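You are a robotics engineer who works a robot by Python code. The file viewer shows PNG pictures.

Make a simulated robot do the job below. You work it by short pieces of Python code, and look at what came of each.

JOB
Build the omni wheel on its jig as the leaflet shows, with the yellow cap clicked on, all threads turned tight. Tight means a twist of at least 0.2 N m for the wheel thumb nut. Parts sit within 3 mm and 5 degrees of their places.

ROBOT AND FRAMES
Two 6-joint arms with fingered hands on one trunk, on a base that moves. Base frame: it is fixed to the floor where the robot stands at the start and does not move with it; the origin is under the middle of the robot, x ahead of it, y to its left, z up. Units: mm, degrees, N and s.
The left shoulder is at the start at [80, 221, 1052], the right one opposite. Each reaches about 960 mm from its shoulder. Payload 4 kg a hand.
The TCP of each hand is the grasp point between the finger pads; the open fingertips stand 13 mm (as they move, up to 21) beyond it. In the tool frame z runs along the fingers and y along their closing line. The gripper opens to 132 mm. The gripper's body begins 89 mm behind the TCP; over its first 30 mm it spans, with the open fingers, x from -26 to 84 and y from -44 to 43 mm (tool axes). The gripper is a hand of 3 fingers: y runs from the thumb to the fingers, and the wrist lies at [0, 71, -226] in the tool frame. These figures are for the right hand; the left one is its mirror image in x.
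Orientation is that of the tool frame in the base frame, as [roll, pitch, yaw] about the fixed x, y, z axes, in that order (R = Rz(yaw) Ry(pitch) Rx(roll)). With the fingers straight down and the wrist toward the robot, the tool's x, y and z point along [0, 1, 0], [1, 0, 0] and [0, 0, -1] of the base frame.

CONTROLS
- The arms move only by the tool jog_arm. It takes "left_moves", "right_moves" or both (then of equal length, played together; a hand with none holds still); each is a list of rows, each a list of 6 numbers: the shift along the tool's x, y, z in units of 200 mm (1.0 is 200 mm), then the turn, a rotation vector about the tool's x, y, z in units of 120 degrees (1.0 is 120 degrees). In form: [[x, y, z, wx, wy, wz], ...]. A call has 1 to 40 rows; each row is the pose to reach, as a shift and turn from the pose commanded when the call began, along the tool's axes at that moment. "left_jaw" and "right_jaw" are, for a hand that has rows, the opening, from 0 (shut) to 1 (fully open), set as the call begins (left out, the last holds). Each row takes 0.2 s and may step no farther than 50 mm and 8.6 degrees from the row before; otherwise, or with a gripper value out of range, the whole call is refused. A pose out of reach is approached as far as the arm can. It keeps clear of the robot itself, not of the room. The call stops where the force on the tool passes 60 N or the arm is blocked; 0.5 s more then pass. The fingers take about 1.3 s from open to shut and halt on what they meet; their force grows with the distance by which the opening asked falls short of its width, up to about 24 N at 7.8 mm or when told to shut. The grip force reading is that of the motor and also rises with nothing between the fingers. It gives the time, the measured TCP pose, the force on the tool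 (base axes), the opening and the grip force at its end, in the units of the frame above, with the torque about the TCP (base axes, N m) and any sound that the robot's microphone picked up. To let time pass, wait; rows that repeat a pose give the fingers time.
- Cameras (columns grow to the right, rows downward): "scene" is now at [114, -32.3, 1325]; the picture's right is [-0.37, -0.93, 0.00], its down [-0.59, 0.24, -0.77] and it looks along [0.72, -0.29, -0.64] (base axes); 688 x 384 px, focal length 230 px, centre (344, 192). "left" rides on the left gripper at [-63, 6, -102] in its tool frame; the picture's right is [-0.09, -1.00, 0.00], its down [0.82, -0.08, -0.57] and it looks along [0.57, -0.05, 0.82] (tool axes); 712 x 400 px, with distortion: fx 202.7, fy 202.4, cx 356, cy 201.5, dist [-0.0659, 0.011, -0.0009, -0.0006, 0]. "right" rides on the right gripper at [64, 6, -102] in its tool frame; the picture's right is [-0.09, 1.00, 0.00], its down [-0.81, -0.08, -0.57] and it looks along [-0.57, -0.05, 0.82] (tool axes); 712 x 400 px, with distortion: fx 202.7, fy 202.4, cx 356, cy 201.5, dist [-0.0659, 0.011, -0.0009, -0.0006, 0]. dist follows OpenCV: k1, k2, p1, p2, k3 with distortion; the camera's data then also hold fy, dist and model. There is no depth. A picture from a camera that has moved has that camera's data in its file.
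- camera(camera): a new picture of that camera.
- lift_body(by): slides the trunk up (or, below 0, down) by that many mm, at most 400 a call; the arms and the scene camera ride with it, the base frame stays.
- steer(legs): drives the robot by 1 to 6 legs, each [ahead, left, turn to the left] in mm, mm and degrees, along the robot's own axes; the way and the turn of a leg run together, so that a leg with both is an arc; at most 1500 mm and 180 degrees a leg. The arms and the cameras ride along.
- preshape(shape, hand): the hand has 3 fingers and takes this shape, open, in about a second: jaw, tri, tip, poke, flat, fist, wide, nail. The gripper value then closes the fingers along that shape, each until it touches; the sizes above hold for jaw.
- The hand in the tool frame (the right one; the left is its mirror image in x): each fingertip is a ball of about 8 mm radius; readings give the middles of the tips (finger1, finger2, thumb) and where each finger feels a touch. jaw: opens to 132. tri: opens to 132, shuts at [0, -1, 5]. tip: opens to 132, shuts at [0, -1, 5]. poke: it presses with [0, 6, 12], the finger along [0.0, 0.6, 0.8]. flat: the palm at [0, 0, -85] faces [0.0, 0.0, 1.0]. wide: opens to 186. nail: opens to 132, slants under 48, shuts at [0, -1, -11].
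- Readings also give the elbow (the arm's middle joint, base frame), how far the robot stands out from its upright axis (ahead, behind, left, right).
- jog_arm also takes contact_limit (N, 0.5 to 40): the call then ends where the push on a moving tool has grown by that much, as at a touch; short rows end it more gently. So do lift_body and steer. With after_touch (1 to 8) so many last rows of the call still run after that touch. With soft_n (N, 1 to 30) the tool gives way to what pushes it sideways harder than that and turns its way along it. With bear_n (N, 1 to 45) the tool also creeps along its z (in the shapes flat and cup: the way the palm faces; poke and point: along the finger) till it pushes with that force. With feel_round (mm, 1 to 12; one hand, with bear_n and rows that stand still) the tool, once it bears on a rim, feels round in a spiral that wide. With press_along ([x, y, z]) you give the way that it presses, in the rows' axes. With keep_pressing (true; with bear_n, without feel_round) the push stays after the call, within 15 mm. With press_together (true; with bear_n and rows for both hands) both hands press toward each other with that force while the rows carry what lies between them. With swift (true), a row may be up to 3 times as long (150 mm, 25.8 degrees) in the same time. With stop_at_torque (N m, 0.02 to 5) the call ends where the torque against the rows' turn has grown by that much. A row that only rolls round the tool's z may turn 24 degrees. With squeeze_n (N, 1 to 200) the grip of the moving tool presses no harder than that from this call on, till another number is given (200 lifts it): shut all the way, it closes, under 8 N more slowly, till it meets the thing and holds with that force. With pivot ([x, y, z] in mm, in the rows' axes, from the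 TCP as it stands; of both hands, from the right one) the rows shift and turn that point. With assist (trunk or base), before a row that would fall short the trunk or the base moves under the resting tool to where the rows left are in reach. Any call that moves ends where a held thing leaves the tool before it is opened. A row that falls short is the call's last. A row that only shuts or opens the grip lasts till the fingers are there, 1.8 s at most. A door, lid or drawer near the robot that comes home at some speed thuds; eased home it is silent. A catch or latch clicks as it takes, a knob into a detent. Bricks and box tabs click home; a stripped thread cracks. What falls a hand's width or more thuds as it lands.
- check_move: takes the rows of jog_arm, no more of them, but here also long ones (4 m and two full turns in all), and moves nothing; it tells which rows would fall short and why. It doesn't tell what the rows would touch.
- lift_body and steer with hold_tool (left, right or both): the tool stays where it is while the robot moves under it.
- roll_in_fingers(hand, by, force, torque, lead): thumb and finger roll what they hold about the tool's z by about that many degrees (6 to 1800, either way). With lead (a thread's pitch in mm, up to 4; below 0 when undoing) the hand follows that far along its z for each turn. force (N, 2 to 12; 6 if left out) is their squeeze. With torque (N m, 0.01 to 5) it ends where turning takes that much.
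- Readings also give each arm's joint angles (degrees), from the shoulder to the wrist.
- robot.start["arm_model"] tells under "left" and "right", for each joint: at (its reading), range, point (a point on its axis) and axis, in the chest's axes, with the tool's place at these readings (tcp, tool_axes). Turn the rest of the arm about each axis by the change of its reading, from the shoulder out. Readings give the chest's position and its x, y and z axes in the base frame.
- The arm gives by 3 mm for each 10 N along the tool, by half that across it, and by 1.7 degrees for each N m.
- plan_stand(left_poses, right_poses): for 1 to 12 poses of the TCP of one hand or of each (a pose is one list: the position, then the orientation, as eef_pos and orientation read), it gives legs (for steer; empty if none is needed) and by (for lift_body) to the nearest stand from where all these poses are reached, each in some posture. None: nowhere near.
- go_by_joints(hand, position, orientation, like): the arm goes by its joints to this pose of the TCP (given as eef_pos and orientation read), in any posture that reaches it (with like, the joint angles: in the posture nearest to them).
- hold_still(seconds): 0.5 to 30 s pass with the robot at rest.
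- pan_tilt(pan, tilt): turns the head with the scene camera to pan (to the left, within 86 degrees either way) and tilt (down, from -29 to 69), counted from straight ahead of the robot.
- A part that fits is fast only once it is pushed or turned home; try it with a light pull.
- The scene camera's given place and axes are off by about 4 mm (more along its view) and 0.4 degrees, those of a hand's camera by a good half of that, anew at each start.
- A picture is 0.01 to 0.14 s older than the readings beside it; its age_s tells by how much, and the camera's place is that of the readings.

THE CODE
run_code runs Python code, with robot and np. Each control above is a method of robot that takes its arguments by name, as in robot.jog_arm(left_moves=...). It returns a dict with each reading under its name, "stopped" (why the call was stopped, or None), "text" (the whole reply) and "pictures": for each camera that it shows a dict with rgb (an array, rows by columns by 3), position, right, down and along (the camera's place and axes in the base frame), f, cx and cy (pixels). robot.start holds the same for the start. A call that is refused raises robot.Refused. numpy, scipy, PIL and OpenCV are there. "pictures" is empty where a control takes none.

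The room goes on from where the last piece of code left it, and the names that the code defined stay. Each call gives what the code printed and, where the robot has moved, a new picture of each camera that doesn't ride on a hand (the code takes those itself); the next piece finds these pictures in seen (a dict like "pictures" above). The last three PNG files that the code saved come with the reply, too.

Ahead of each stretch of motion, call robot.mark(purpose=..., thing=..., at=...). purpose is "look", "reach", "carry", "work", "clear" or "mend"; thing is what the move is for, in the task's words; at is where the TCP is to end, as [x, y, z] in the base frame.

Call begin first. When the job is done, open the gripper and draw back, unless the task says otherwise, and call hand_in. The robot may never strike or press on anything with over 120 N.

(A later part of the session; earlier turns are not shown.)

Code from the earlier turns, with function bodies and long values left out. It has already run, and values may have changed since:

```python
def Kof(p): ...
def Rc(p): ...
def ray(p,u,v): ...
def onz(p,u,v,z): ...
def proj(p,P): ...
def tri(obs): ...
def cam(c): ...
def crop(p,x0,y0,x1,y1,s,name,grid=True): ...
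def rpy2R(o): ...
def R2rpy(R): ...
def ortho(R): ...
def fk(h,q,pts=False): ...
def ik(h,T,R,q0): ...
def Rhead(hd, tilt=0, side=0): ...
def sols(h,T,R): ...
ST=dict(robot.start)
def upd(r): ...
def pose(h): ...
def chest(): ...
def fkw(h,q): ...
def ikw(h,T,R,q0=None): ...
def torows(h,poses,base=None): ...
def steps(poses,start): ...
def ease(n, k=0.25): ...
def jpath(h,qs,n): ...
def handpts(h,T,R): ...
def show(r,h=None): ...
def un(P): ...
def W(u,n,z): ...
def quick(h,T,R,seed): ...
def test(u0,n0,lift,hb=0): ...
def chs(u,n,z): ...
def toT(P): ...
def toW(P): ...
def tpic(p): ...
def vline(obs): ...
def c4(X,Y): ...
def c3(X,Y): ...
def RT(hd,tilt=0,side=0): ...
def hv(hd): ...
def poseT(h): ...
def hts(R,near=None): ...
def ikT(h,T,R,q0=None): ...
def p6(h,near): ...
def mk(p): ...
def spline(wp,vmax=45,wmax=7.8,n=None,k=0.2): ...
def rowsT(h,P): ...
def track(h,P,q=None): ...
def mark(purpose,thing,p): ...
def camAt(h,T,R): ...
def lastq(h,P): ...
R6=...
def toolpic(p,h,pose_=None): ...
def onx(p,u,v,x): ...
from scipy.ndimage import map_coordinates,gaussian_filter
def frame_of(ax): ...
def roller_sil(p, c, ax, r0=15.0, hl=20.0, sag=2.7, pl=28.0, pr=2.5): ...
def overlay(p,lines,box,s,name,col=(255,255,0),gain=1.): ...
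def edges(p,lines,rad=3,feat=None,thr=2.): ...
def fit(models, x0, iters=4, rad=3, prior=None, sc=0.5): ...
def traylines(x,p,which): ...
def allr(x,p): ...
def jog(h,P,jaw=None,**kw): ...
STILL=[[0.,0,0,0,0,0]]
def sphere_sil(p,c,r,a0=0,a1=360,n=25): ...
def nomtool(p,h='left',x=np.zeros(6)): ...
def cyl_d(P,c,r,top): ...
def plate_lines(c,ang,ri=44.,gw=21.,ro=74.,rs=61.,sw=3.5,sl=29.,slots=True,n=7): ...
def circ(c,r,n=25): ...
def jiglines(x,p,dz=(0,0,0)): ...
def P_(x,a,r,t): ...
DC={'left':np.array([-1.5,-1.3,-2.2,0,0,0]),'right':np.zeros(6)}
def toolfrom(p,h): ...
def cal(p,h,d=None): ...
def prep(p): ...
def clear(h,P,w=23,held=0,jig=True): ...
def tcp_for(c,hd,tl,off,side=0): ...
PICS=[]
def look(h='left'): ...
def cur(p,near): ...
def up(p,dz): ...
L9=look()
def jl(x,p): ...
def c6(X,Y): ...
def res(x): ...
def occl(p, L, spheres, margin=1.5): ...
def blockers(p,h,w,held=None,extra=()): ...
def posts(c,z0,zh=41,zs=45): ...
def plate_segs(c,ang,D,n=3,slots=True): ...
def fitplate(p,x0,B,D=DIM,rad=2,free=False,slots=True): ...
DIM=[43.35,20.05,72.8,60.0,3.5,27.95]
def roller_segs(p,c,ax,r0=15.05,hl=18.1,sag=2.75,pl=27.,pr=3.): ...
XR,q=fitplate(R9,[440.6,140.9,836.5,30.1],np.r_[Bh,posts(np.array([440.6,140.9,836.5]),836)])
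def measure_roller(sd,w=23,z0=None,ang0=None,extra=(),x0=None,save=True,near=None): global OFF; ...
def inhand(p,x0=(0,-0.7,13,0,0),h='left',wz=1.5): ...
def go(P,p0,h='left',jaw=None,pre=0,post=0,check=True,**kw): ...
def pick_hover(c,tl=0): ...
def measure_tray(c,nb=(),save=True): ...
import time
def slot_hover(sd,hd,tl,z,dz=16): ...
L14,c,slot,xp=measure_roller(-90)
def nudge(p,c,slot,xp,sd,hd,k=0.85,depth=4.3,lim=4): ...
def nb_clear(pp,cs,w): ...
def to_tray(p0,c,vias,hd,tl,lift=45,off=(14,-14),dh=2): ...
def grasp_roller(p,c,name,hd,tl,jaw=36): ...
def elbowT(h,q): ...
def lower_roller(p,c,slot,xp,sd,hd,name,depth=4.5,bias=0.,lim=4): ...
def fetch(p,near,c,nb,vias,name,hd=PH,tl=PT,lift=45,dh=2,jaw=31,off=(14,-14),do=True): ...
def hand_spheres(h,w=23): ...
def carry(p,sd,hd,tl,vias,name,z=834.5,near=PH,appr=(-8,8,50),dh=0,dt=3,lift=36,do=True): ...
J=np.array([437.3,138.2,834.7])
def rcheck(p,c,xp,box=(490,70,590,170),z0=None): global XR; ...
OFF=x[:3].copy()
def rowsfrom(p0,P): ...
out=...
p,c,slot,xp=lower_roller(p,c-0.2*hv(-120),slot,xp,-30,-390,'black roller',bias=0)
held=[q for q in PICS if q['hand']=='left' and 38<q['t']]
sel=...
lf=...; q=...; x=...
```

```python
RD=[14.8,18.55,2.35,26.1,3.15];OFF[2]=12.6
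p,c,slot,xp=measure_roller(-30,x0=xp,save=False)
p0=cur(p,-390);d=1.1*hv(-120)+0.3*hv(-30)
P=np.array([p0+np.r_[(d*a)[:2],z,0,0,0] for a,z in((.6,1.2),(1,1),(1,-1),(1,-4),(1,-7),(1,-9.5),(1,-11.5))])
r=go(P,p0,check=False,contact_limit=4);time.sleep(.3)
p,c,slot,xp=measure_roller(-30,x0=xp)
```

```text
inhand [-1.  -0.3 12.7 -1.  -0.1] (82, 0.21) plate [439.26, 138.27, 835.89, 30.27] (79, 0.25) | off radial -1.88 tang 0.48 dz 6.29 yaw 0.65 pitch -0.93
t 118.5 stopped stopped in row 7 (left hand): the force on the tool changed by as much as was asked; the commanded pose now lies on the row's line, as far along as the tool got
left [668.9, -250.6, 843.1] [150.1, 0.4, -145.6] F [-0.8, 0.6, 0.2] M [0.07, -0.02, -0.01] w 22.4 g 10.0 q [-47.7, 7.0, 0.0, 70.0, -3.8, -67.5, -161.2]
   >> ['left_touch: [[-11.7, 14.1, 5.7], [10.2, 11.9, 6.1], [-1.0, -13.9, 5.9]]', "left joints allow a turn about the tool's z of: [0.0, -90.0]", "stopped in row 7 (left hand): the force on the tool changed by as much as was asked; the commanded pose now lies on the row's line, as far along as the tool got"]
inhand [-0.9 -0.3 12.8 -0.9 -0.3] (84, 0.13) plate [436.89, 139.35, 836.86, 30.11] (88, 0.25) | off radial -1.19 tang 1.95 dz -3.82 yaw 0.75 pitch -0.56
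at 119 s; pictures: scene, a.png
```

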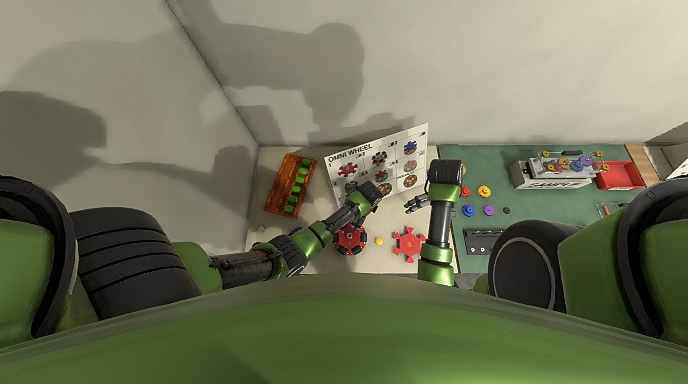

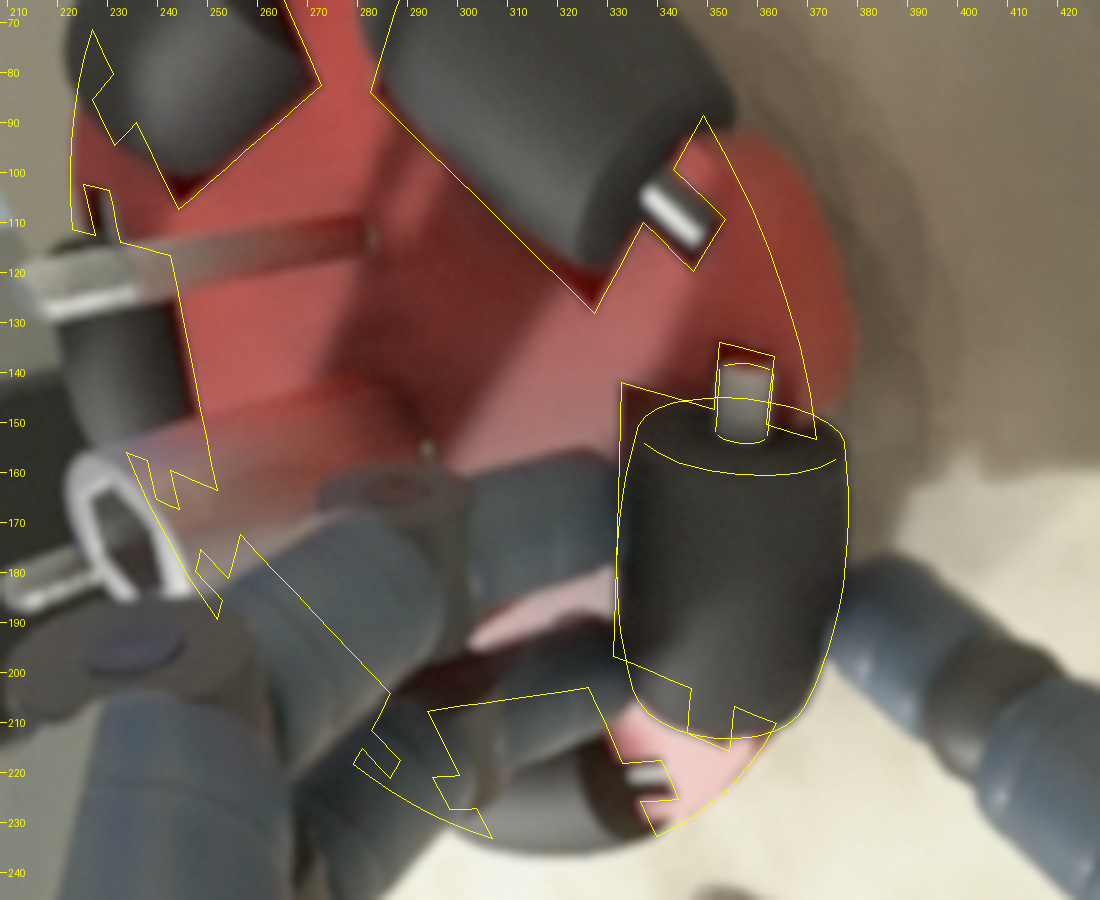

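```python
PLAST=p
def blue_lines(x,hr=11.7,sr=3.5,hang=60):
    c=np.array(x[:3]);return plate_lines(c,x[3],*DIM)+[circ(c,hr)]+[circ(c+29.5*hv(x[3]+hang+120*k),sr,13) for k in range(3)]
RB=look('right')
L4c=prep(cal(L4t,'left'));L5c=prep(cal(L5t,'left'));L9c=cal(L9,'left');prep(R6)
for nm,q,uv in(('L4',L4c,(374.5,137.4)),('L5',L5c,(281,163)),('L9',L9c,(136.5,211)),('R',R6,(610.7,70.5))): print(nm,onz(q,*uv,830))
print(tri([(L4c,374.5,137.4),(L5c,281,163),(L9c,136.5,211)]))
print([onz(L4c,*uv,830)-onz(L4c,374.5,137.4,830) for uv in[(365.7,118),(395.2,139.3),(362.2,154)]])
x0=np.array([234,112,830,30.])
overlay(L9c,blue_lines(x0),(0,70,270,290),4,'a.png',gain=1.5);overlay(R6,blue_lines(x0),(550,5,660,125),7,'b.png',gain=1.5);
```

```text
L4 [233.9 110.8 830. ]
L5 [232.9 114.8 830. ]
L9 [238.8 115.4 830. ]
R [241.6 114.5 830. ]
(array([235.1, 111.5, 824.4]), [0.9, 0.5, 0.5])
[array([-28.8,  -5.9,   0. ]), array([10. , 27.9,  0. ]), array([ 19.7, -22.7,   0. ])]
at 119 s; pictures: a.png, b.png
```

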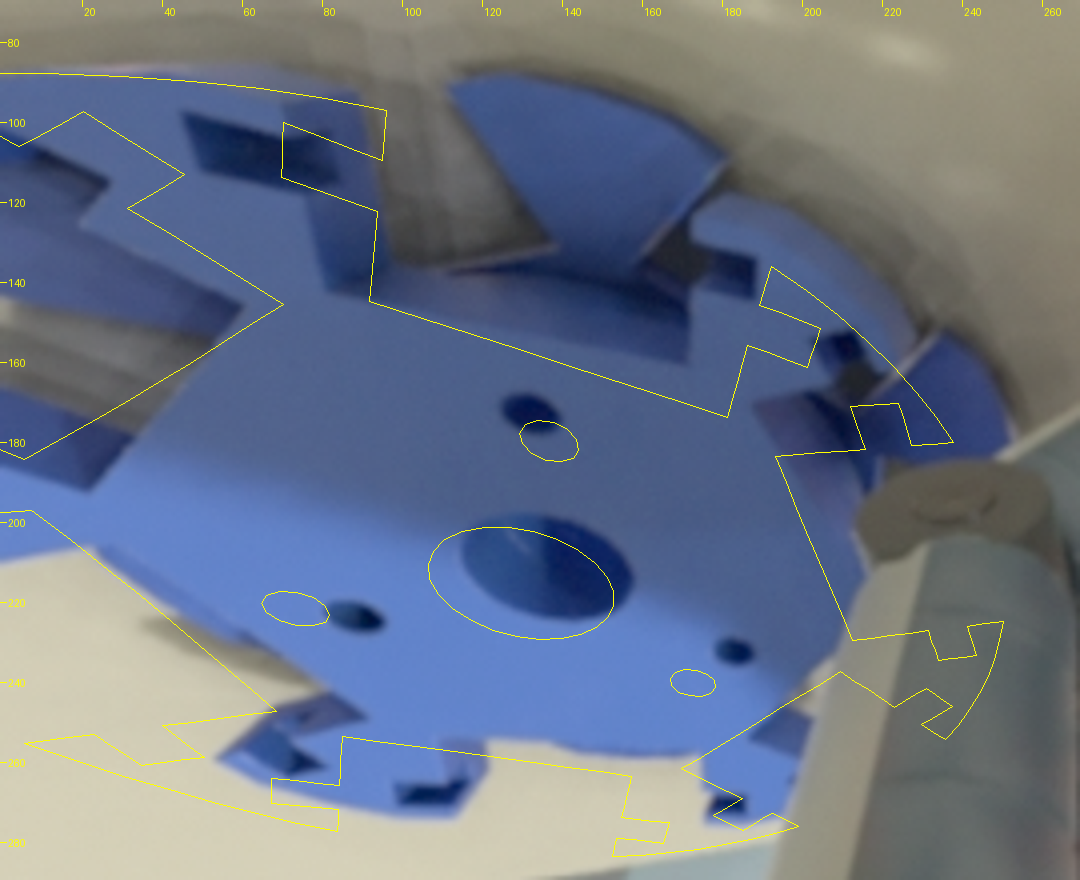

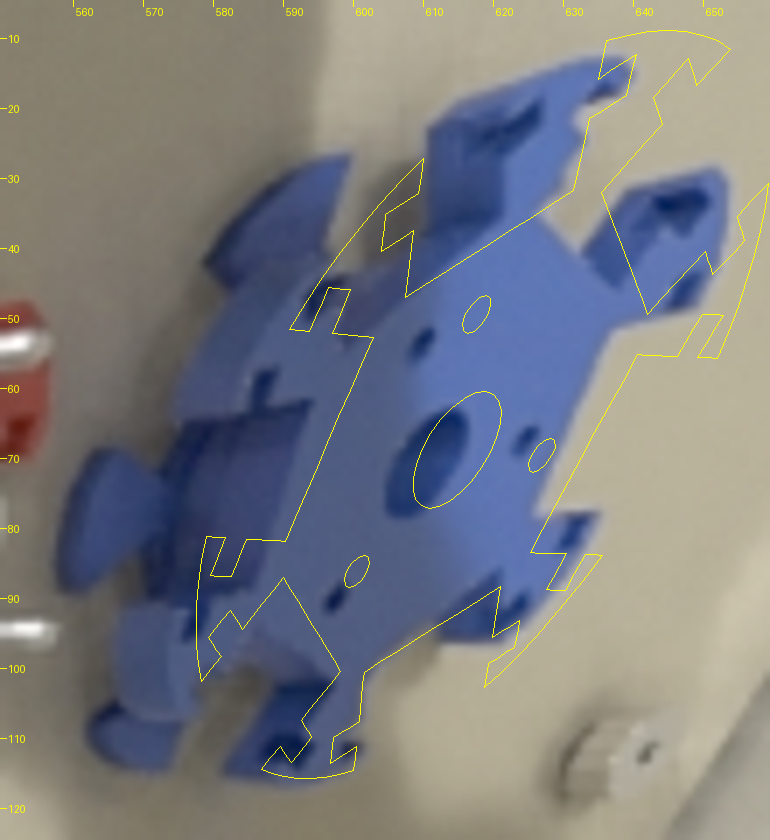

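```python
def blue_segs(x,D=DIM,hr=11.7,sr=3.5,pr=29.5,hang=60):
    c=np.array(x[:3]);S=list(plate_segs(c,x[3],D))
    for cc,r,n in[(c,hr,24)]+[(c+pr*hv(x[3]+hang+120*k),sr,10) for k in range(3)]:
        for a in np.arange(n)*360/n:S.append([cc+r*hv(a+j) for j in(-4,0,4)])
    return np.array(S)
x0=np.array([235.1,111.5,824.4,41.])
for nm,q,d in(('L4',L4c,0),('L5',L5c,0),('L9',L9c,0),('R',R6,np.array([0,1,0,0]))):
    if nm[0]=='L':
        q['T'],q['R']=toolfrom({'L4':L4t,'L5':L5t,'L9':L9}[nm],'left');keep=~occl(q,blue_segs(x0)[:,1],blockers(q,'left',23 if nm=='L9' else 132))
    else: keep=slice(None)
    x,qq=fit([(lambda x:q,lambda x,p:blue_segs(x)[keep])],x0+d,iters=6,rad=3,sc=.4);print(nm,np.round(x,2).tolist(),qq)
    if nm in('L9','L4'):
        y,qq=fit([(lambda x:q,lambda x,p:blue_segs(x,DIM,*x[4:7])[keep])],np.r_[x,11.7,3.5,29.5],iters=4,rad=2,sc=.4);print('   ',np.round(y,2).tolist(),qq)
    if nm=='L9':
        XB=x
        low=[l for l in plate_lines(x[:3]-[0,0,20],x[3]+30,*DIM,slots=False)]
        overlay(L9c,blue_lines(x)+low,(0,70,270,290),5,'a.png',gain=1.5)
    if nm=='R':overlay(R6,blue_lines(x)+plate_lines(x[:3]-[0,0,20],x[3]+30,*DIM,slots=False),(550,5,660,125),7,'b.png',gain=1.5);
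```

```text
L4 [235.28, 110.64, 826.85, 40.57] (285, 0.37)
    [235.28, 110.66, 827.03, 40.56, 10.71, 2.83, 29.97] (287, 0.24)
L5 [234.53, 113.0, 826.34, 40.53] (281, 0.25)
L9 [235.94, 112.17, 826.11, 40.54] (192, 0.25)
    [235.96, 112.15, 826.11, 40.57, 11.2, 3.34, 29.98] (192, 0.13)
R [237.65, 114.8, 827.59, 40.7] (272, 0.24)
at 119 s; pictures: a.png, b.png
```

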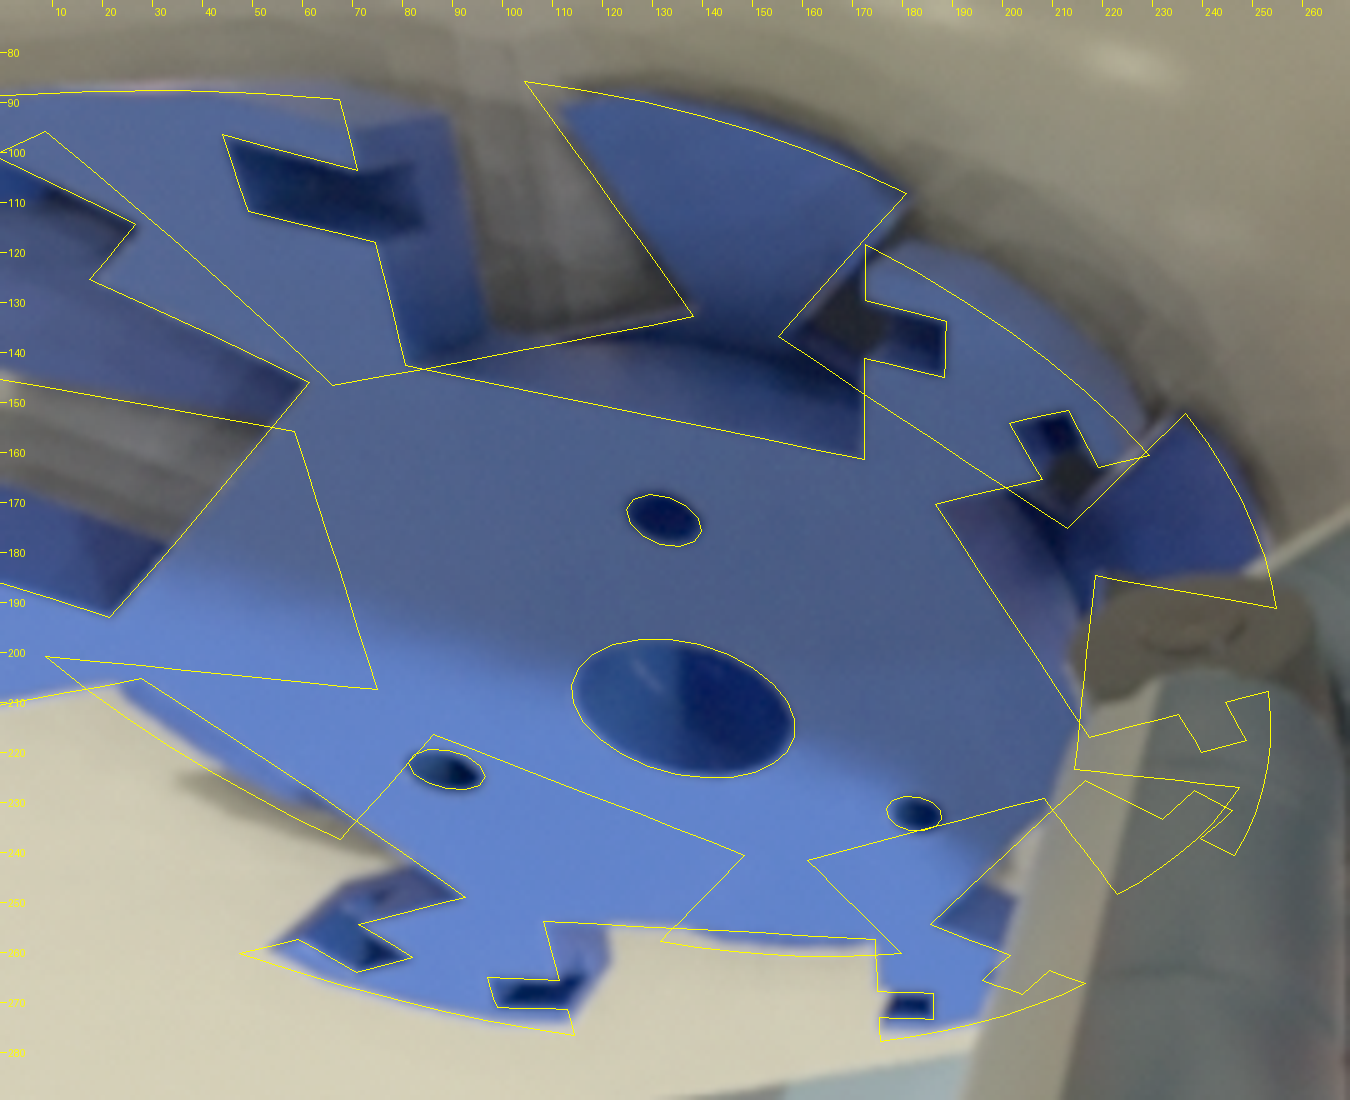

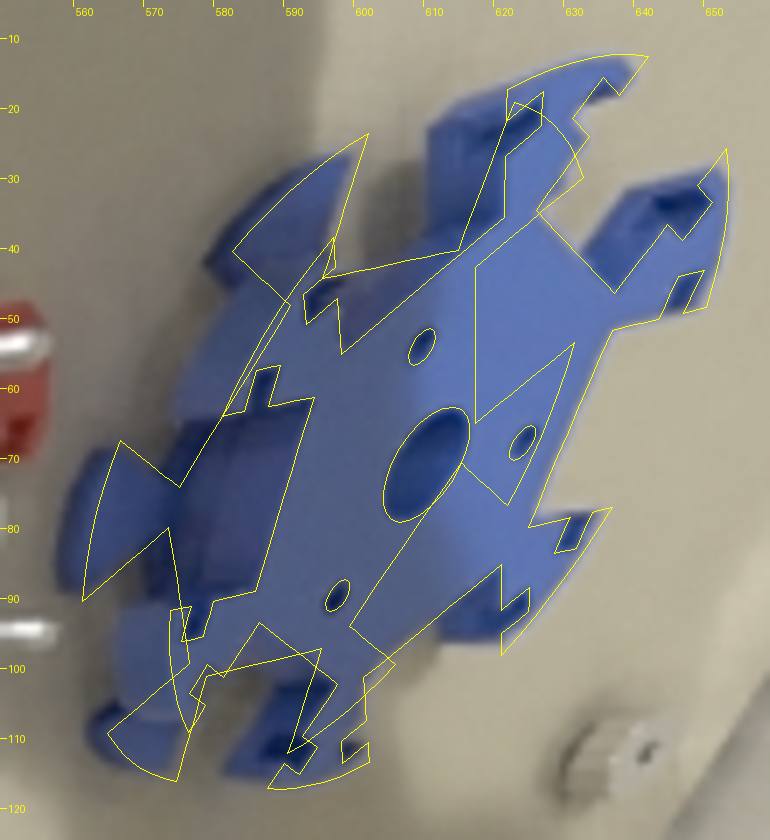

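```python
XB=np.array([235.5,112,826.3,40.55]);BH=-229.45
for nm,pp in(('grasp',np.r_[XB[:2],822,BH,0,0]),('hover',np.r_[XB[:2],875,BH,0,0]),('up',np.r_[XB[:2],915,BH,0,0]),('mid',np.r_[340,125,915,-250,0,0]),('jig hi',np.r_[J[:2],912,-270,0,0]),('jig',np.r_[J[:2],856,-270,0,0])):
    q,e=ikT('left',*mk(pp),[-30,-20,0,100,0,-100,-30]);print(nm,q,round(e,1),elbowT('left',q),clear('left',pp,160,jig=False))
p0=cur(PLAST,-390);hov=np.r_[XB[:2],880,BH,0,0]
P=spline([p0,up(p0,40),[425,190,915,-360,-24,0],[330,165,905,-290,-10,0],hov+[14,8,8,-6,-1,0],hov],vmax=42,wmax=7.6)
Q,w=track('left',P);print(len(P),w,clear('left',P[2:],31));print(np.c_[P,Q,[elbowT('left',q)[0] for q in Q]]);print(robot.check_move(left_moves=rowsfrom(p0,P))['text'])
```

```text
grasp [ -24.7  -20.5    0.    92.   -16.3 -108.2  -24.7] 0.0 [ 158.2 -125.8 1191.5] {'blue': (-5.8, 0)}
hover [ -24.2  -23.9    0.   103.7  -17.4 -115.   -27.7] 3.9 [ 150.1 -145.8 1197.8] {'blue': (32.5, 0)}
up [ -22.1  -28.1    0.   112.7  -18.3 -115.   -31.3] 20.3 [ 144.2 -171.4 1207.2] {}
mid [ -45.6  -20.2    0.   106.9  -16.6 -115.   -28.9] 31.8 [ 131.3 -104.5 1191. ] {}
jig hi [ -58.7   -7.3    0.    95.4  -21.6 -115.   -37.3] 27.6 [ 189.7  -44.2 1179.4] {}
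jig [ -60.1   -1.7    0.    81.3  -20.4 -114.3  -32.4] 0.0 [ 221.9  -25.5 1180.2] {'blue': (36.0, 0), 'cap': (39.1, 0)}
25 6.509945516051868 {'leaf': (55.6, 5), 'blue': (35.7, 22), 'hub': (35.7, 0), 'stud': (24.0, 0)}
[[ 471.8  194.2  858.  -389.9  -29.9    0.4  -47.3    6.3    0.    73.3   -3.4  -70.1 -161.8  256.6]
 [ 471.8  194.2  885.3 -389.9  -29.9    0.4  -47.3    5.2    0.    79.4   -3.4  -75.1 -162.1  251.1]
 [ 460.6  193.4  903.1 -382.9  -28.5    0.3  -45.6    2.1    0.    86.2   -4.6  -77.9 -156.7  235.5]
 [ 449.   192.4  909.5 -375.6  -27.1    0.2  -44.1   -0.6    0.    90.5   -6.3  -78.7 -150.8  222.1]
 [ 437.6  191.4  913.3 -368.3  -25.6    0.1  -42.7   -3.2    0.    94.1   -8.2  -79.2 -144.8  210. ]
 [ 426.5  190.2  915.  -361.   -24.2    0.   -41.5   -5.6    0.    96.9  -10.3  -79.5 -138.5  199.3]
 [ 415.9  188.7  914.9 -353.7  -22.7    0.   -40.7   -7.8    0.    99.2  -12.7  -79.8 -132.   189.7]
 [ 405.7  186.9  914.4 -346.4  -21.3    0.   -40.1   -9.9    0.   101.2  -15.2  -80.4 -125.2  181. ]
 [ 395.8  184.9  913.7 -339.2  -19.8    0.   -39.7  -11.8    0.   102.8  -17.7  -81.3 -118.2  173.1]
 [ 386.1  182.6  912.8 -331.9  -18.2    0.   -39.5  -13.5    0.   104.2  -20.2  -82.7 -111.1  166.1]
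 [ 376.5  180.1  911.7 -324.6  -16.7    0.   -39.5  -15.     0.   105.3  -22.4  -84.5 -103.9  159.8]
 [ 366.9  177.4  910.4 -317.3  -15.3    0.   -39.7  -16.3    0.   106.1  -24.5  -86.7  -96.8  154.3]
 [ 357.3  174.4  909.  -310.   -13.8    0.   -39.8  -17.4    0.   106.7  -26.1  -89.3  -89.8  149.7]
 [ 347.6  171.1  907.6 -302.7  -12.4    0.   -39.8  -18.3    0.   107.   -27.3  -92.3  -83.1  146. ]
 [ 337.6  167.7  906.1 -295.4  -11.     0.   -39.8  -19.     0.   107.2  -28.1  -95.4  -76.5  143.1]
 [ 327.4  164.   904.6 -288.1   -9.7    0.   -39.4  -19.6    0.   107.3  -28.3  -98.7  -70.2  141.2]
 [ 317.4  159.8  903.2 -280.8   -8.4    0.   -38.9  -20.1    0.   107.3  -28.1 -102.   -64.1  139.9]
 [ 307.6  154.8  901.8 -273.5   -7.2    0.   -38.2  -20.5    0.   107.2  -27.4 -105.2  -58.1  139.2]
 [ 297.9  149.3  900.1 -266.1   -6.     0.   -37.3  -20.8    0.   107.   -26.2 -108.3  -52.2  139. ]
 [ 287.7  143.1  898.2 -258.8   -4.8    0.   -36.   -21.2    0.   106.8  -24.7 -111.1  -46.5  139.3]
 [ 276.9  136.4  895.7 -251.5   -3.6    0.   -34.2  -21.7    0.   106.5  -22.9 -113.6  -41.   140.2]
 [ 265.1  129.1  892.6 -244.1   -2.4    0.   -31.7  -22.4    0.   106.2  -21.  -115.   -36.   141.5]
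 [ 252.   121.4  888.8 -236.8   -1.2    0.   -28.2  -23.6    0.   106.1  -19.  -115.   -31.8  143.5]
 [ 241.5  115.4  883.8 -231.9   -0.4    0.   -25.5  -24.3    0.   105.4  -17.9 -115.   -29.3  146.8]
 [ 235.5  112.   880.  -229.4   -0.     0.   -24.   -24.5    0.   104.8  -17.5 -115.   -28.1  149.2]]
left hand would fall short: row 23, 24, 25 (row 23: joint 5 at its end (1 is at the shoulder); short by 15.0 mm and 7.0 degrees; the last pose is in reach with the trunk moved by -750.0 mm; with assist the robot looks for a place from which the rows are in reach)
left fingertips at the last pose, as now bent (base frame): [[691.0, -22.0, 874.0], [714.0, -15.0, 874.0], [692.0, 19.0, 875.0]]
at 119 s; pictures: scene
```

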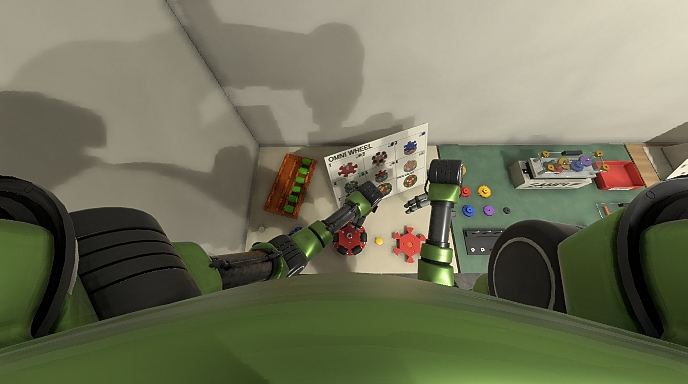

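```python
for BH in(-289.45,-349.45,-109.45,-169.45):
  print(BH)
  for nm,pp in(('grasp',np.r_[XB[:2],822,BH,0,0]),('up',np.r_[XB[:2],900,BH,0,0]),('mid',np.r_[340,135,920,BH-20,0,0]),('jig hi',np.r_[J[:2],915,BH-40.55,0,0]),('jig',np.r_[J[:2],856,BH-40.55,0,0])):
    q,e=ikT('left',*mk(pp),[-30,-20,0,100,0,-100,-30+(BH+229)]);print('  ',nm,q,round(e,1),elbowT('left',q))
BH=-289.45
hov=np.r_[XB[:2],878,BH,0,0]
P=spline([p0,up(p0,40),[420,190,913,-362,-22,0],[320,160,905,-320,-9,0],hov+[14,8,8,-5,-1,0],hov],vmax=42,wmax=7.6)
Q,w=track('left',P);print(len(P),w,clear('left',P[2:],31));print(np.c_[P,Q,[elbowT('left',q)[0] for q in Q]]);print(robot.check_move(left_moves=rowsfrom(p0,P))['text'])
```

```text
-289.45
   grasp [-39.1 -27.7   0.   96.5 -37.3 -85.8 -61.7] 0.0 [ 109.3 -148.1 1206.4]
   up [-39.1 -32.1   0.  112.8 -37.3 -95.2 -68.9] 0.0 [  92.9 -168.5 1218.1]
   mid [-56.6 -22.1   0.  110.2 -38.4 -99.6 -75.5] 0.0 [ 110.1  -97.1 1194.3]
   jig hi [-67.  -12.5   0.  101.9 -39.7 -94.1 -84.2] 0.0 [ 158.1  -56.  1181.8]
   jig [-67.  -10.6   0.   90.2 -39.6 -86.6 -77.9] 0.0 [ 169.2  -51.3 1180.6]
-349.45
   grasp [ -31.6  -36.8    0.   100.5  -42.1  -40.  -110.5] 0.0 [  96.4 -204.3 1232.9]
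   up [ -31.5  -42.2    0.   116.8  -35.1  -48.5 -120.2] 0.0 [  80.9 -229.8 1252.7]
   mid [ -51.2  -32.5    0.   116.4  -31.   -56.2 -127. ] 0.0 [  66.2 -144.9 1219.3]
   jig hi [ -60.3  -22.1    0.   109.4  -23.6  -53.9 -141.3] 0.0 [ 106.7  -91.2 1194.3]
   jig [ -60.3  -19.9    0.    97.8  -27.1  -45.3 -136. ] 0.0 [ 118.4  -84.5 1190.6]
-109.45
   grasp [  9.7 -26.    0.   95.5  34.2 -91.5  55.1] 0.0 [ 220.1 -167.6 1202.3]
   up [   9.7  -30.2    0.   111.8   35.  -101.4   61.9] 0.0 [ 224.3 -192.7 1212.7]
   mid [-21.6 -22.    0.  110.1  38.5 -99.9  75.1] 0.0 [ 159.5 -136.6 1194. ]
   jig hi [ -40.4  -10.1    0.    99.8   38.4 -102.2   74.6] 0.0 [ 180.   -60.5 1180.3]
   jig [-40.4  -8.3   0.   88.   37.5 -94.3  68.5] 0.0 [ 187.7  -51.4 1179.6]
-169.45
   grasp [  -6.2  -19.8    0.    91.5   11.5 -110.2   17. ] 0.0 [ 188.4 -129.7 1190.3]
   up [  -8.   -27.     0.   109.4   12.7 -115.    21.3] 21.2 [ 179.1 -174.3 1204.6]
   mid [ -34.4  -19.6    0.   107.2   17.2 -115.    30. ] 34.3 [ 147.5 -113.  1190. ]
   jig hi [ -50.4   -8.4    0.    96.2   14.6 -115.    25. ] 40.8 [ 184.9  -50.1 1179.6]
   jig [ -49.2   -1.6    0.    80.7   13.7 -115.    21.4] 8.3 [ 219.4  -20.8 1180.3]
17 1.249324341302712e-09 {'leaf': (55.8, 4), 'blue': (33.7, 14), 'hub': (34.5, 0), 'stud': (23.2, 0)}
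[[ 471.8  194.2  858.1 -389.9  -29.9    0.4  -47.3    6.3    0.    73.3   -3.4  -70.2 -161.8  256.5]
 [ 471.8  194.2  885.7 -389.8  -29.9    0.4  -47.2    5.2    0.    79.5   -3.4  -75.2 -162.1  251. ]
 [ 459.3  193.4  902.4 -382.8  -28.     0.3  -45.6    1.6    0.    86.7   -4.9  -77.4 -156.6  233.2]
 [ 446.2  192.4  908.4 -375.6  -25.9    0.1  -44.1   -1.6    0.    91.5   -6.9  -77.7 -150.7  217.7]
 [ 432.6  191.3  911.8 -368.4  -23.9    0.   -42.8   -4.6    0.    95.5   -9.2  -77.7 -144.6  203.6]
 [ 418.3  189.8  913.  -361.2  -21.8    0.   -41.7   -7.6    0.    98.8  -12.   -77.4 -138.2  190.5]
 [ 402.8  187.2  912.6 -354.   -19.6    0.   -40.8  -10.6    0.   101.6  -15.   -77.2 -131.6  177.7]
 [ 386.5  183.2  911.7 -346.8  -17.4    0.   -40.2  -13.6    0.   104.1  -18.4  -77.3 -124.6  165.3]
 [ 369.4  178.   910.4 -339.7  -15.2    0.   -39.8  -16.5    0.   106.3  -21.8  -77.8 -117.4  153.4]
 [ 351.8  172.   908.7 -332.5  -12.9    0.   -39.7  -19.3    0.   108.   -25.3  -78.8 -110.   142.2]
 [ 333.7  165.3  906.7 -325.4  -10.7    0.   -39.7  -21.8    0.   109.3  -28.5  -80.3 -102.5  132. ]
 [ 315.4  158.1  904.4 -318.2   -8.4    0.   -39.8  -24.     0.   110.2  -31.4  -82.5  -95.2  122.9]
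 [ 296.2  148.2  900.7 -311.1   -6.1    0.   -40.2  -26.2    0.   110.7  -34.   -85.1  -87.6  113.4]
 [ 276.3  136.2  895.4 -304.    -3.7    0.   -40.8  -28.2    0.   110.6  -36.   -88.   -80.   104.3]
 [ 256.   123.8  888.5 -296.8   -1.6    0.   -40.7  -29.9    0.   110.   -37.   -90.8  -73.    97.9]
 [ 242.4  115.9  882.3 -291.9   -0.5    0.   -39.8  -30.7    0.   109.1  -37.2  -92.2  -68.8   96.4]
 [ 235.5  112.   878.  -289.4    0.     0.   -39.1  -31.1    0.   108.4  -37.2  -92.6  -66.9   96.6]]
every row is in reach
left fingertips at the last pose, as now bent (base frame): [[675.0, -6.0, 872.0], [693.0, -22.0, 872.0], [712.0, 14.0, 873.0]]
at 119 s; pictures: scene
```

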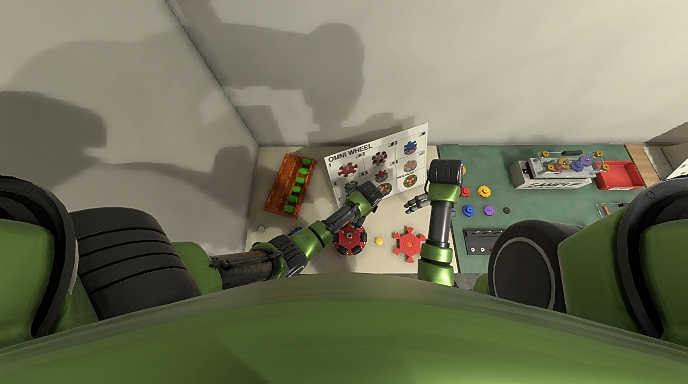

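```python
mark('reach','blue plate',hov)
r=go(P,p0,jaw=31,pre=1,check=False)
r=upd(robot.preshape(shape='wide',hand='left'));show(r,'left');print(ST['left_fingertips'],ST['stands out'])
time.sleep(.3)
LB=look();RB=look('right');crop(LB,0,0,712,400,2,'l.png');crop(RB,455,10,660,145,5,'b.png');
```

```text
t 123.3 stopped None
left [696.4, -1.0, 876.7] [179.8, 0.0, -45.0] F [-0.2, 0.3, 0.0] M [-0.03, 0.01, 0.0] w 29.7 g 0.0 q [-39.9, -31.1, 0.0, 108.1, -37.0, -92.8, -66.0]
   >> ["left joints allow a turn about the tool's z of: [70.0, -50.0]"]
t 124.2 stopped None
left [696.4, -1.3, 876.7] [179.8, 0.1, -45.0] F [0.1, 0.1, -0.6] M [0.03, 0.01, 0.0] w 182.7 g 0.0 q [-39.9, -31.0, 0.0, 108.1, -37.0, -92.9, -66.1]
[[-12.1, 98.5, -10.0], [11.7, 99.8, -11.4], [0.4, -99.9, -12.3]] [408.0, 290.0, 400.0, 376.0]
at 124 s; pictures: scene, l.png, b.png
```

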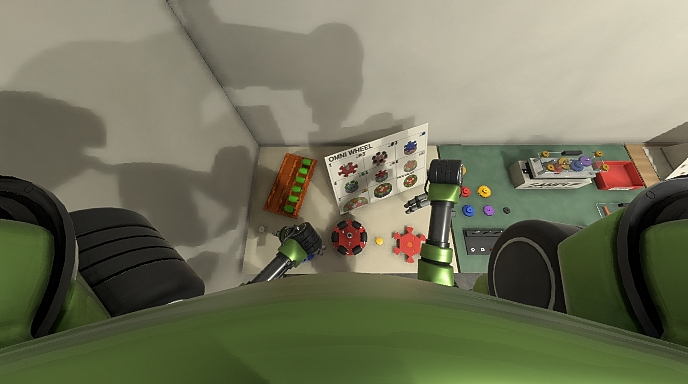

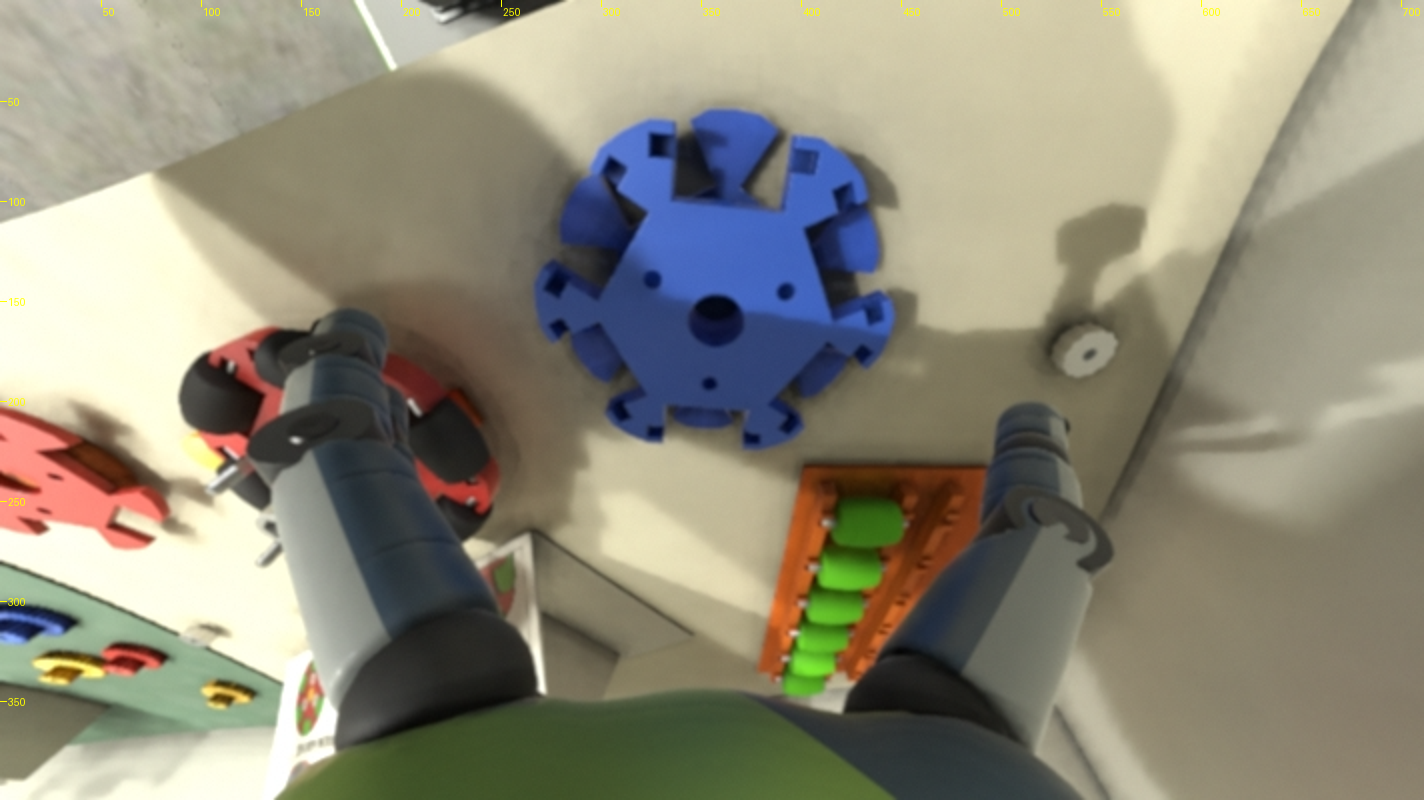

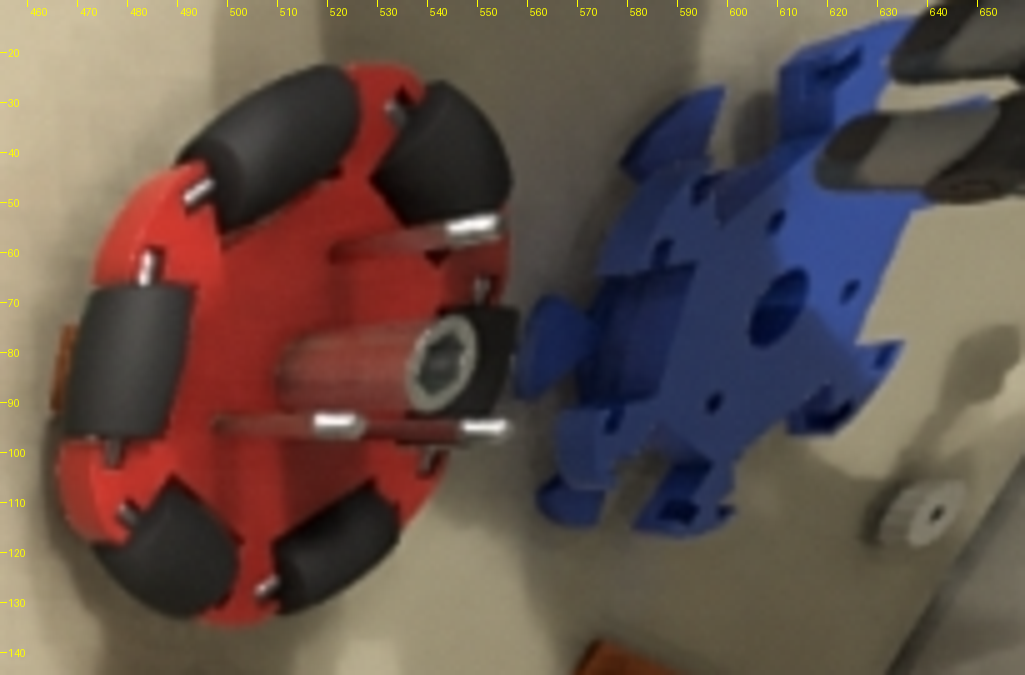

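```python
XRc,q=fitplate(RB,XR,posts(np.r_[XR[:2],835],XR[2]));print(XRc,q)
L=sum([roller_sil(RB,XRc[:3]+60*hv(XRc[3]+60*k)-[0,0,3.7],hv(XRc[3]+60*k-90),*RD)[:4] for k in range(6)],[])
overlay(RB,L,(455,10,575,145),7,'b.png',gain=1.4)
HR,SR,PRr=11.25,3.35,30.
def measure_plate(x0,h='left',w=None,save=True,segs=None,lines=None,rad=4):
    p=look(h);pc=cal(p,h);pc['T'],pc['R']=toolfrom(p,h)
    segs=segs or (lambda x:blue_segs(x,DIM,HR,SR,PRr))
    keep=~occl(pc,segs(x0)[:,1],blockers(pc,h,ST[h+'_width'] if w is None else w))
    x,qq=fit([(lambda x:pc,lambda x,q:segs(x)[keep])],x0,iters=6,rad=rad,sc=.4)
    print('plate',np.round(x,2).tolist(),qq,'in tool',np.round(pc['R'].T@(x[:3]-pc['T']),2).tolist(),'hand',cur(p,0))
    if save:
        m=proj(pc,x[:3])[0];overlay(pc,(lines or blue_lines)(x),(m[0]-150,max(0,m[1]-150),m[0]+150,m[1]+100),4,'a.png',gain=1.3)
    return p,x
p,XB=measure_plate(np.array([235.5,112,826.3,40.55]))
BH=XB[3]-330;p0=cur(p,BH);g=np.r_[XB[:2],828,BH,0,0]
mark('reach','blue plate',up(g,-15))
r=go(spline([p0,up(g,25),g],vmax=14),p0,jaw=160*132/186,check=False);print(ST['left_fingertips'])
time.sleep(.4);p,XB=measure_plate(XB)
```

```text
[440.  141.7 838.9  30.2] (178, 0.24)
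plate [235.2, 113.39, 825.94, 40.59] (284, 0.24) in tool [1.76, -2.69, 49.91] hand [237.2 111.  875.9  70.7  -0.1   0.2]
t 126.0 stopped None
left [700.1, 1.2, 829.8] [-179.8, -0.2, -45.1] F [0.3, -0.2, 0.3] M [0.03, 0.0, 0.03] w 159.2 g 0.0 q [-39.2, -28.3, 0.0, 98.0, -37.5, -86.4, -61.9]
   >> ["left joints allow a turn about the tool's z of: [70.0, -260.0]"]
[[-11.8, 88.0, -3.2], [11.2, 88.3, -2.8], [-0.2, -88.8, -4.1]]
plate [234.84, 114.5, 826.3, 40.57] (284, 0.24) in tool [0.87, 0.16, 2.04] hand [234.4 113.7 828.3  70.6   0.2  -0.2]
at 126 s; pictures: scene, b.png, a.png
```

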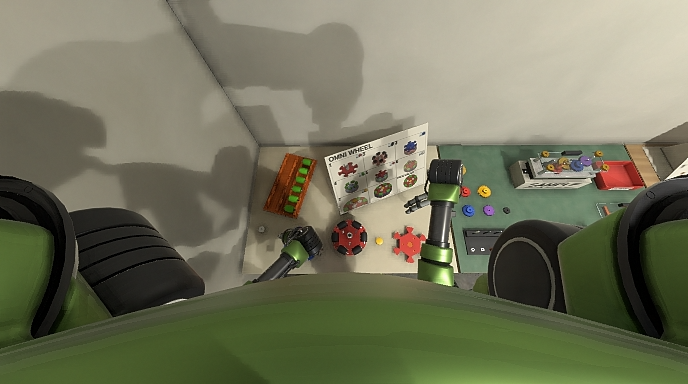

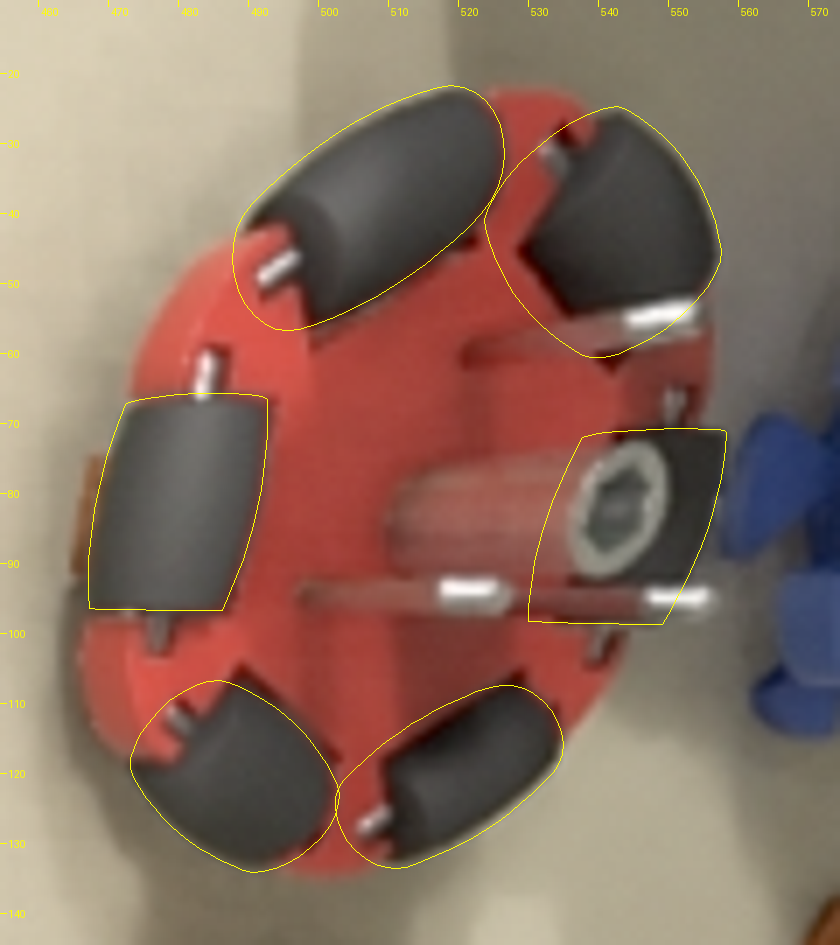

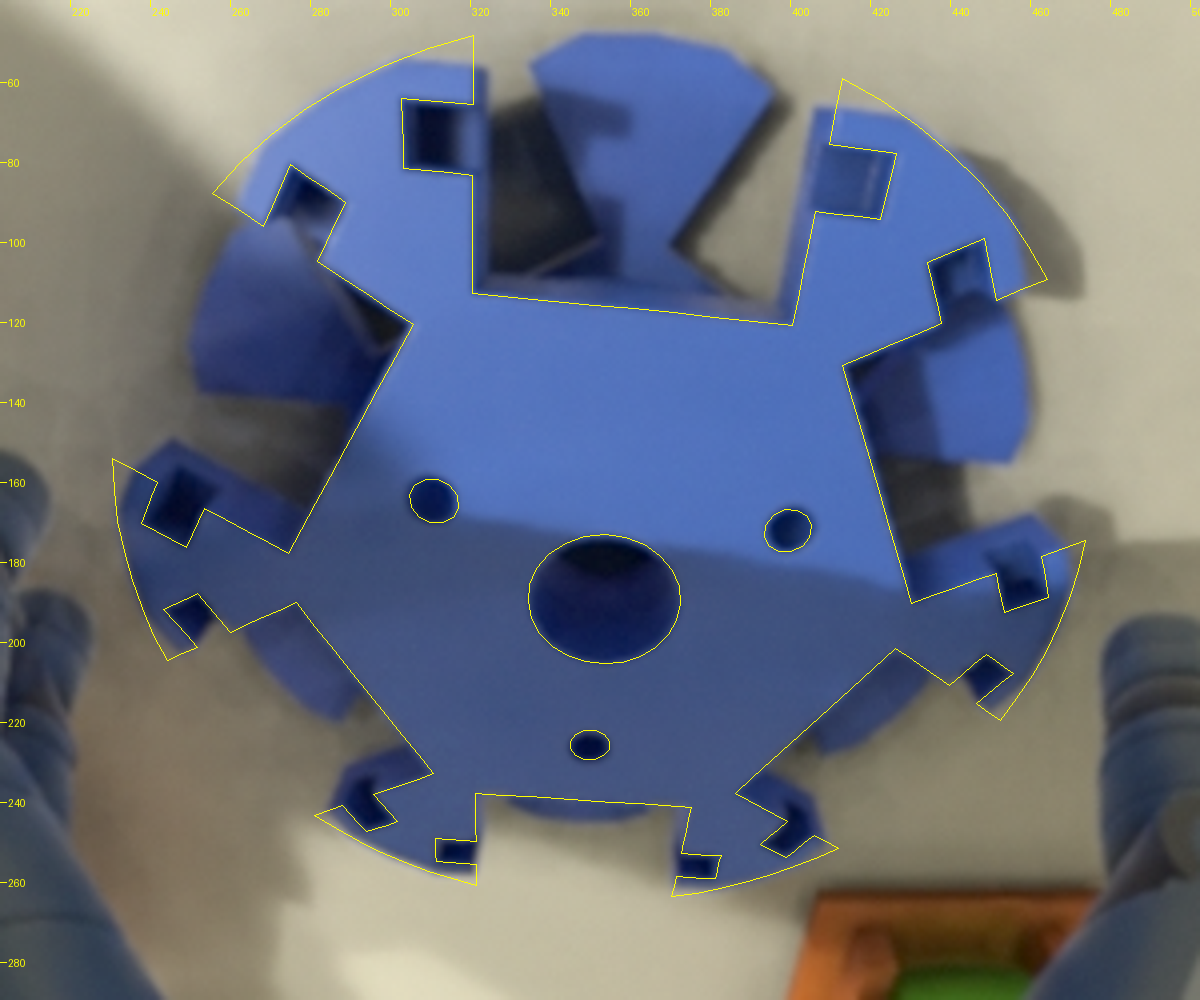

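```python
p0=cur(p,BH);g=np.r_[XB[:2]+0.2*hv(BH)[:2]*-1,XB[2]-4.5,BH,0,0];d=g-p0
r=go(np.array([p0+d*a for a in(.35,.8,1)]),p0,check=False)
r=jog('left',STILL,jaw=0,squeeze_n=14);show(r,'left');print(ST['left_fingertips'])
time.sleep(.3);p,XB=measure_plate(XB);PB=p
```

```text
t 127.1 stopped None
left [701.8, -2.3, 820.4] [179.9, 0.1, -45.1] F [-0.1, 0.0, 0.0] M [0.04, 0.0, -0.02] w 159.3 g 0.0 q [-38.7, -27.5, 0.0, 96.4, -37.3, -85.6, -62.0]
   >> ["left joints allow a turn about the tool's z of: [70.0, -260.0]"]
t 128.3 stopped None
left [701.0, -1.3, 822.9] [-179.7, 0.3, -45.1] F [1.5, 1.2, 2.0] M [0.14, -0.09, 0.03] w 145.9 g 13.7 q [-38.8, -27.5, 0.0, 96.5, -37.5, -86.0, -62.1]
   >> ['left_mean force: [0.33, 0.36, 1.05]', 'left_touch: [[-10.8, 73.7, -4.9], [9.0, 72.8, -4.9], [-1.0, -71.5, -5.3]]', 'right_mean force: [-0.15, -0.01, 0.09]', "left joints allow a turn about the tool's z of: [70.0, -260.0]"]
[[-12.0, 81.3, 0.7], [11.9, 79.4, 2.6], [-0.2, -80.0, 1.6]]
plate [235.13, 113.53, 826.26, 40.47] (268, 0.25) in tool [-1.11, 1.37, -3.8] hand [234.2 115.  822.5  70.6   0.2   0.1]
at 128 s; pictures: scene, a.png
```

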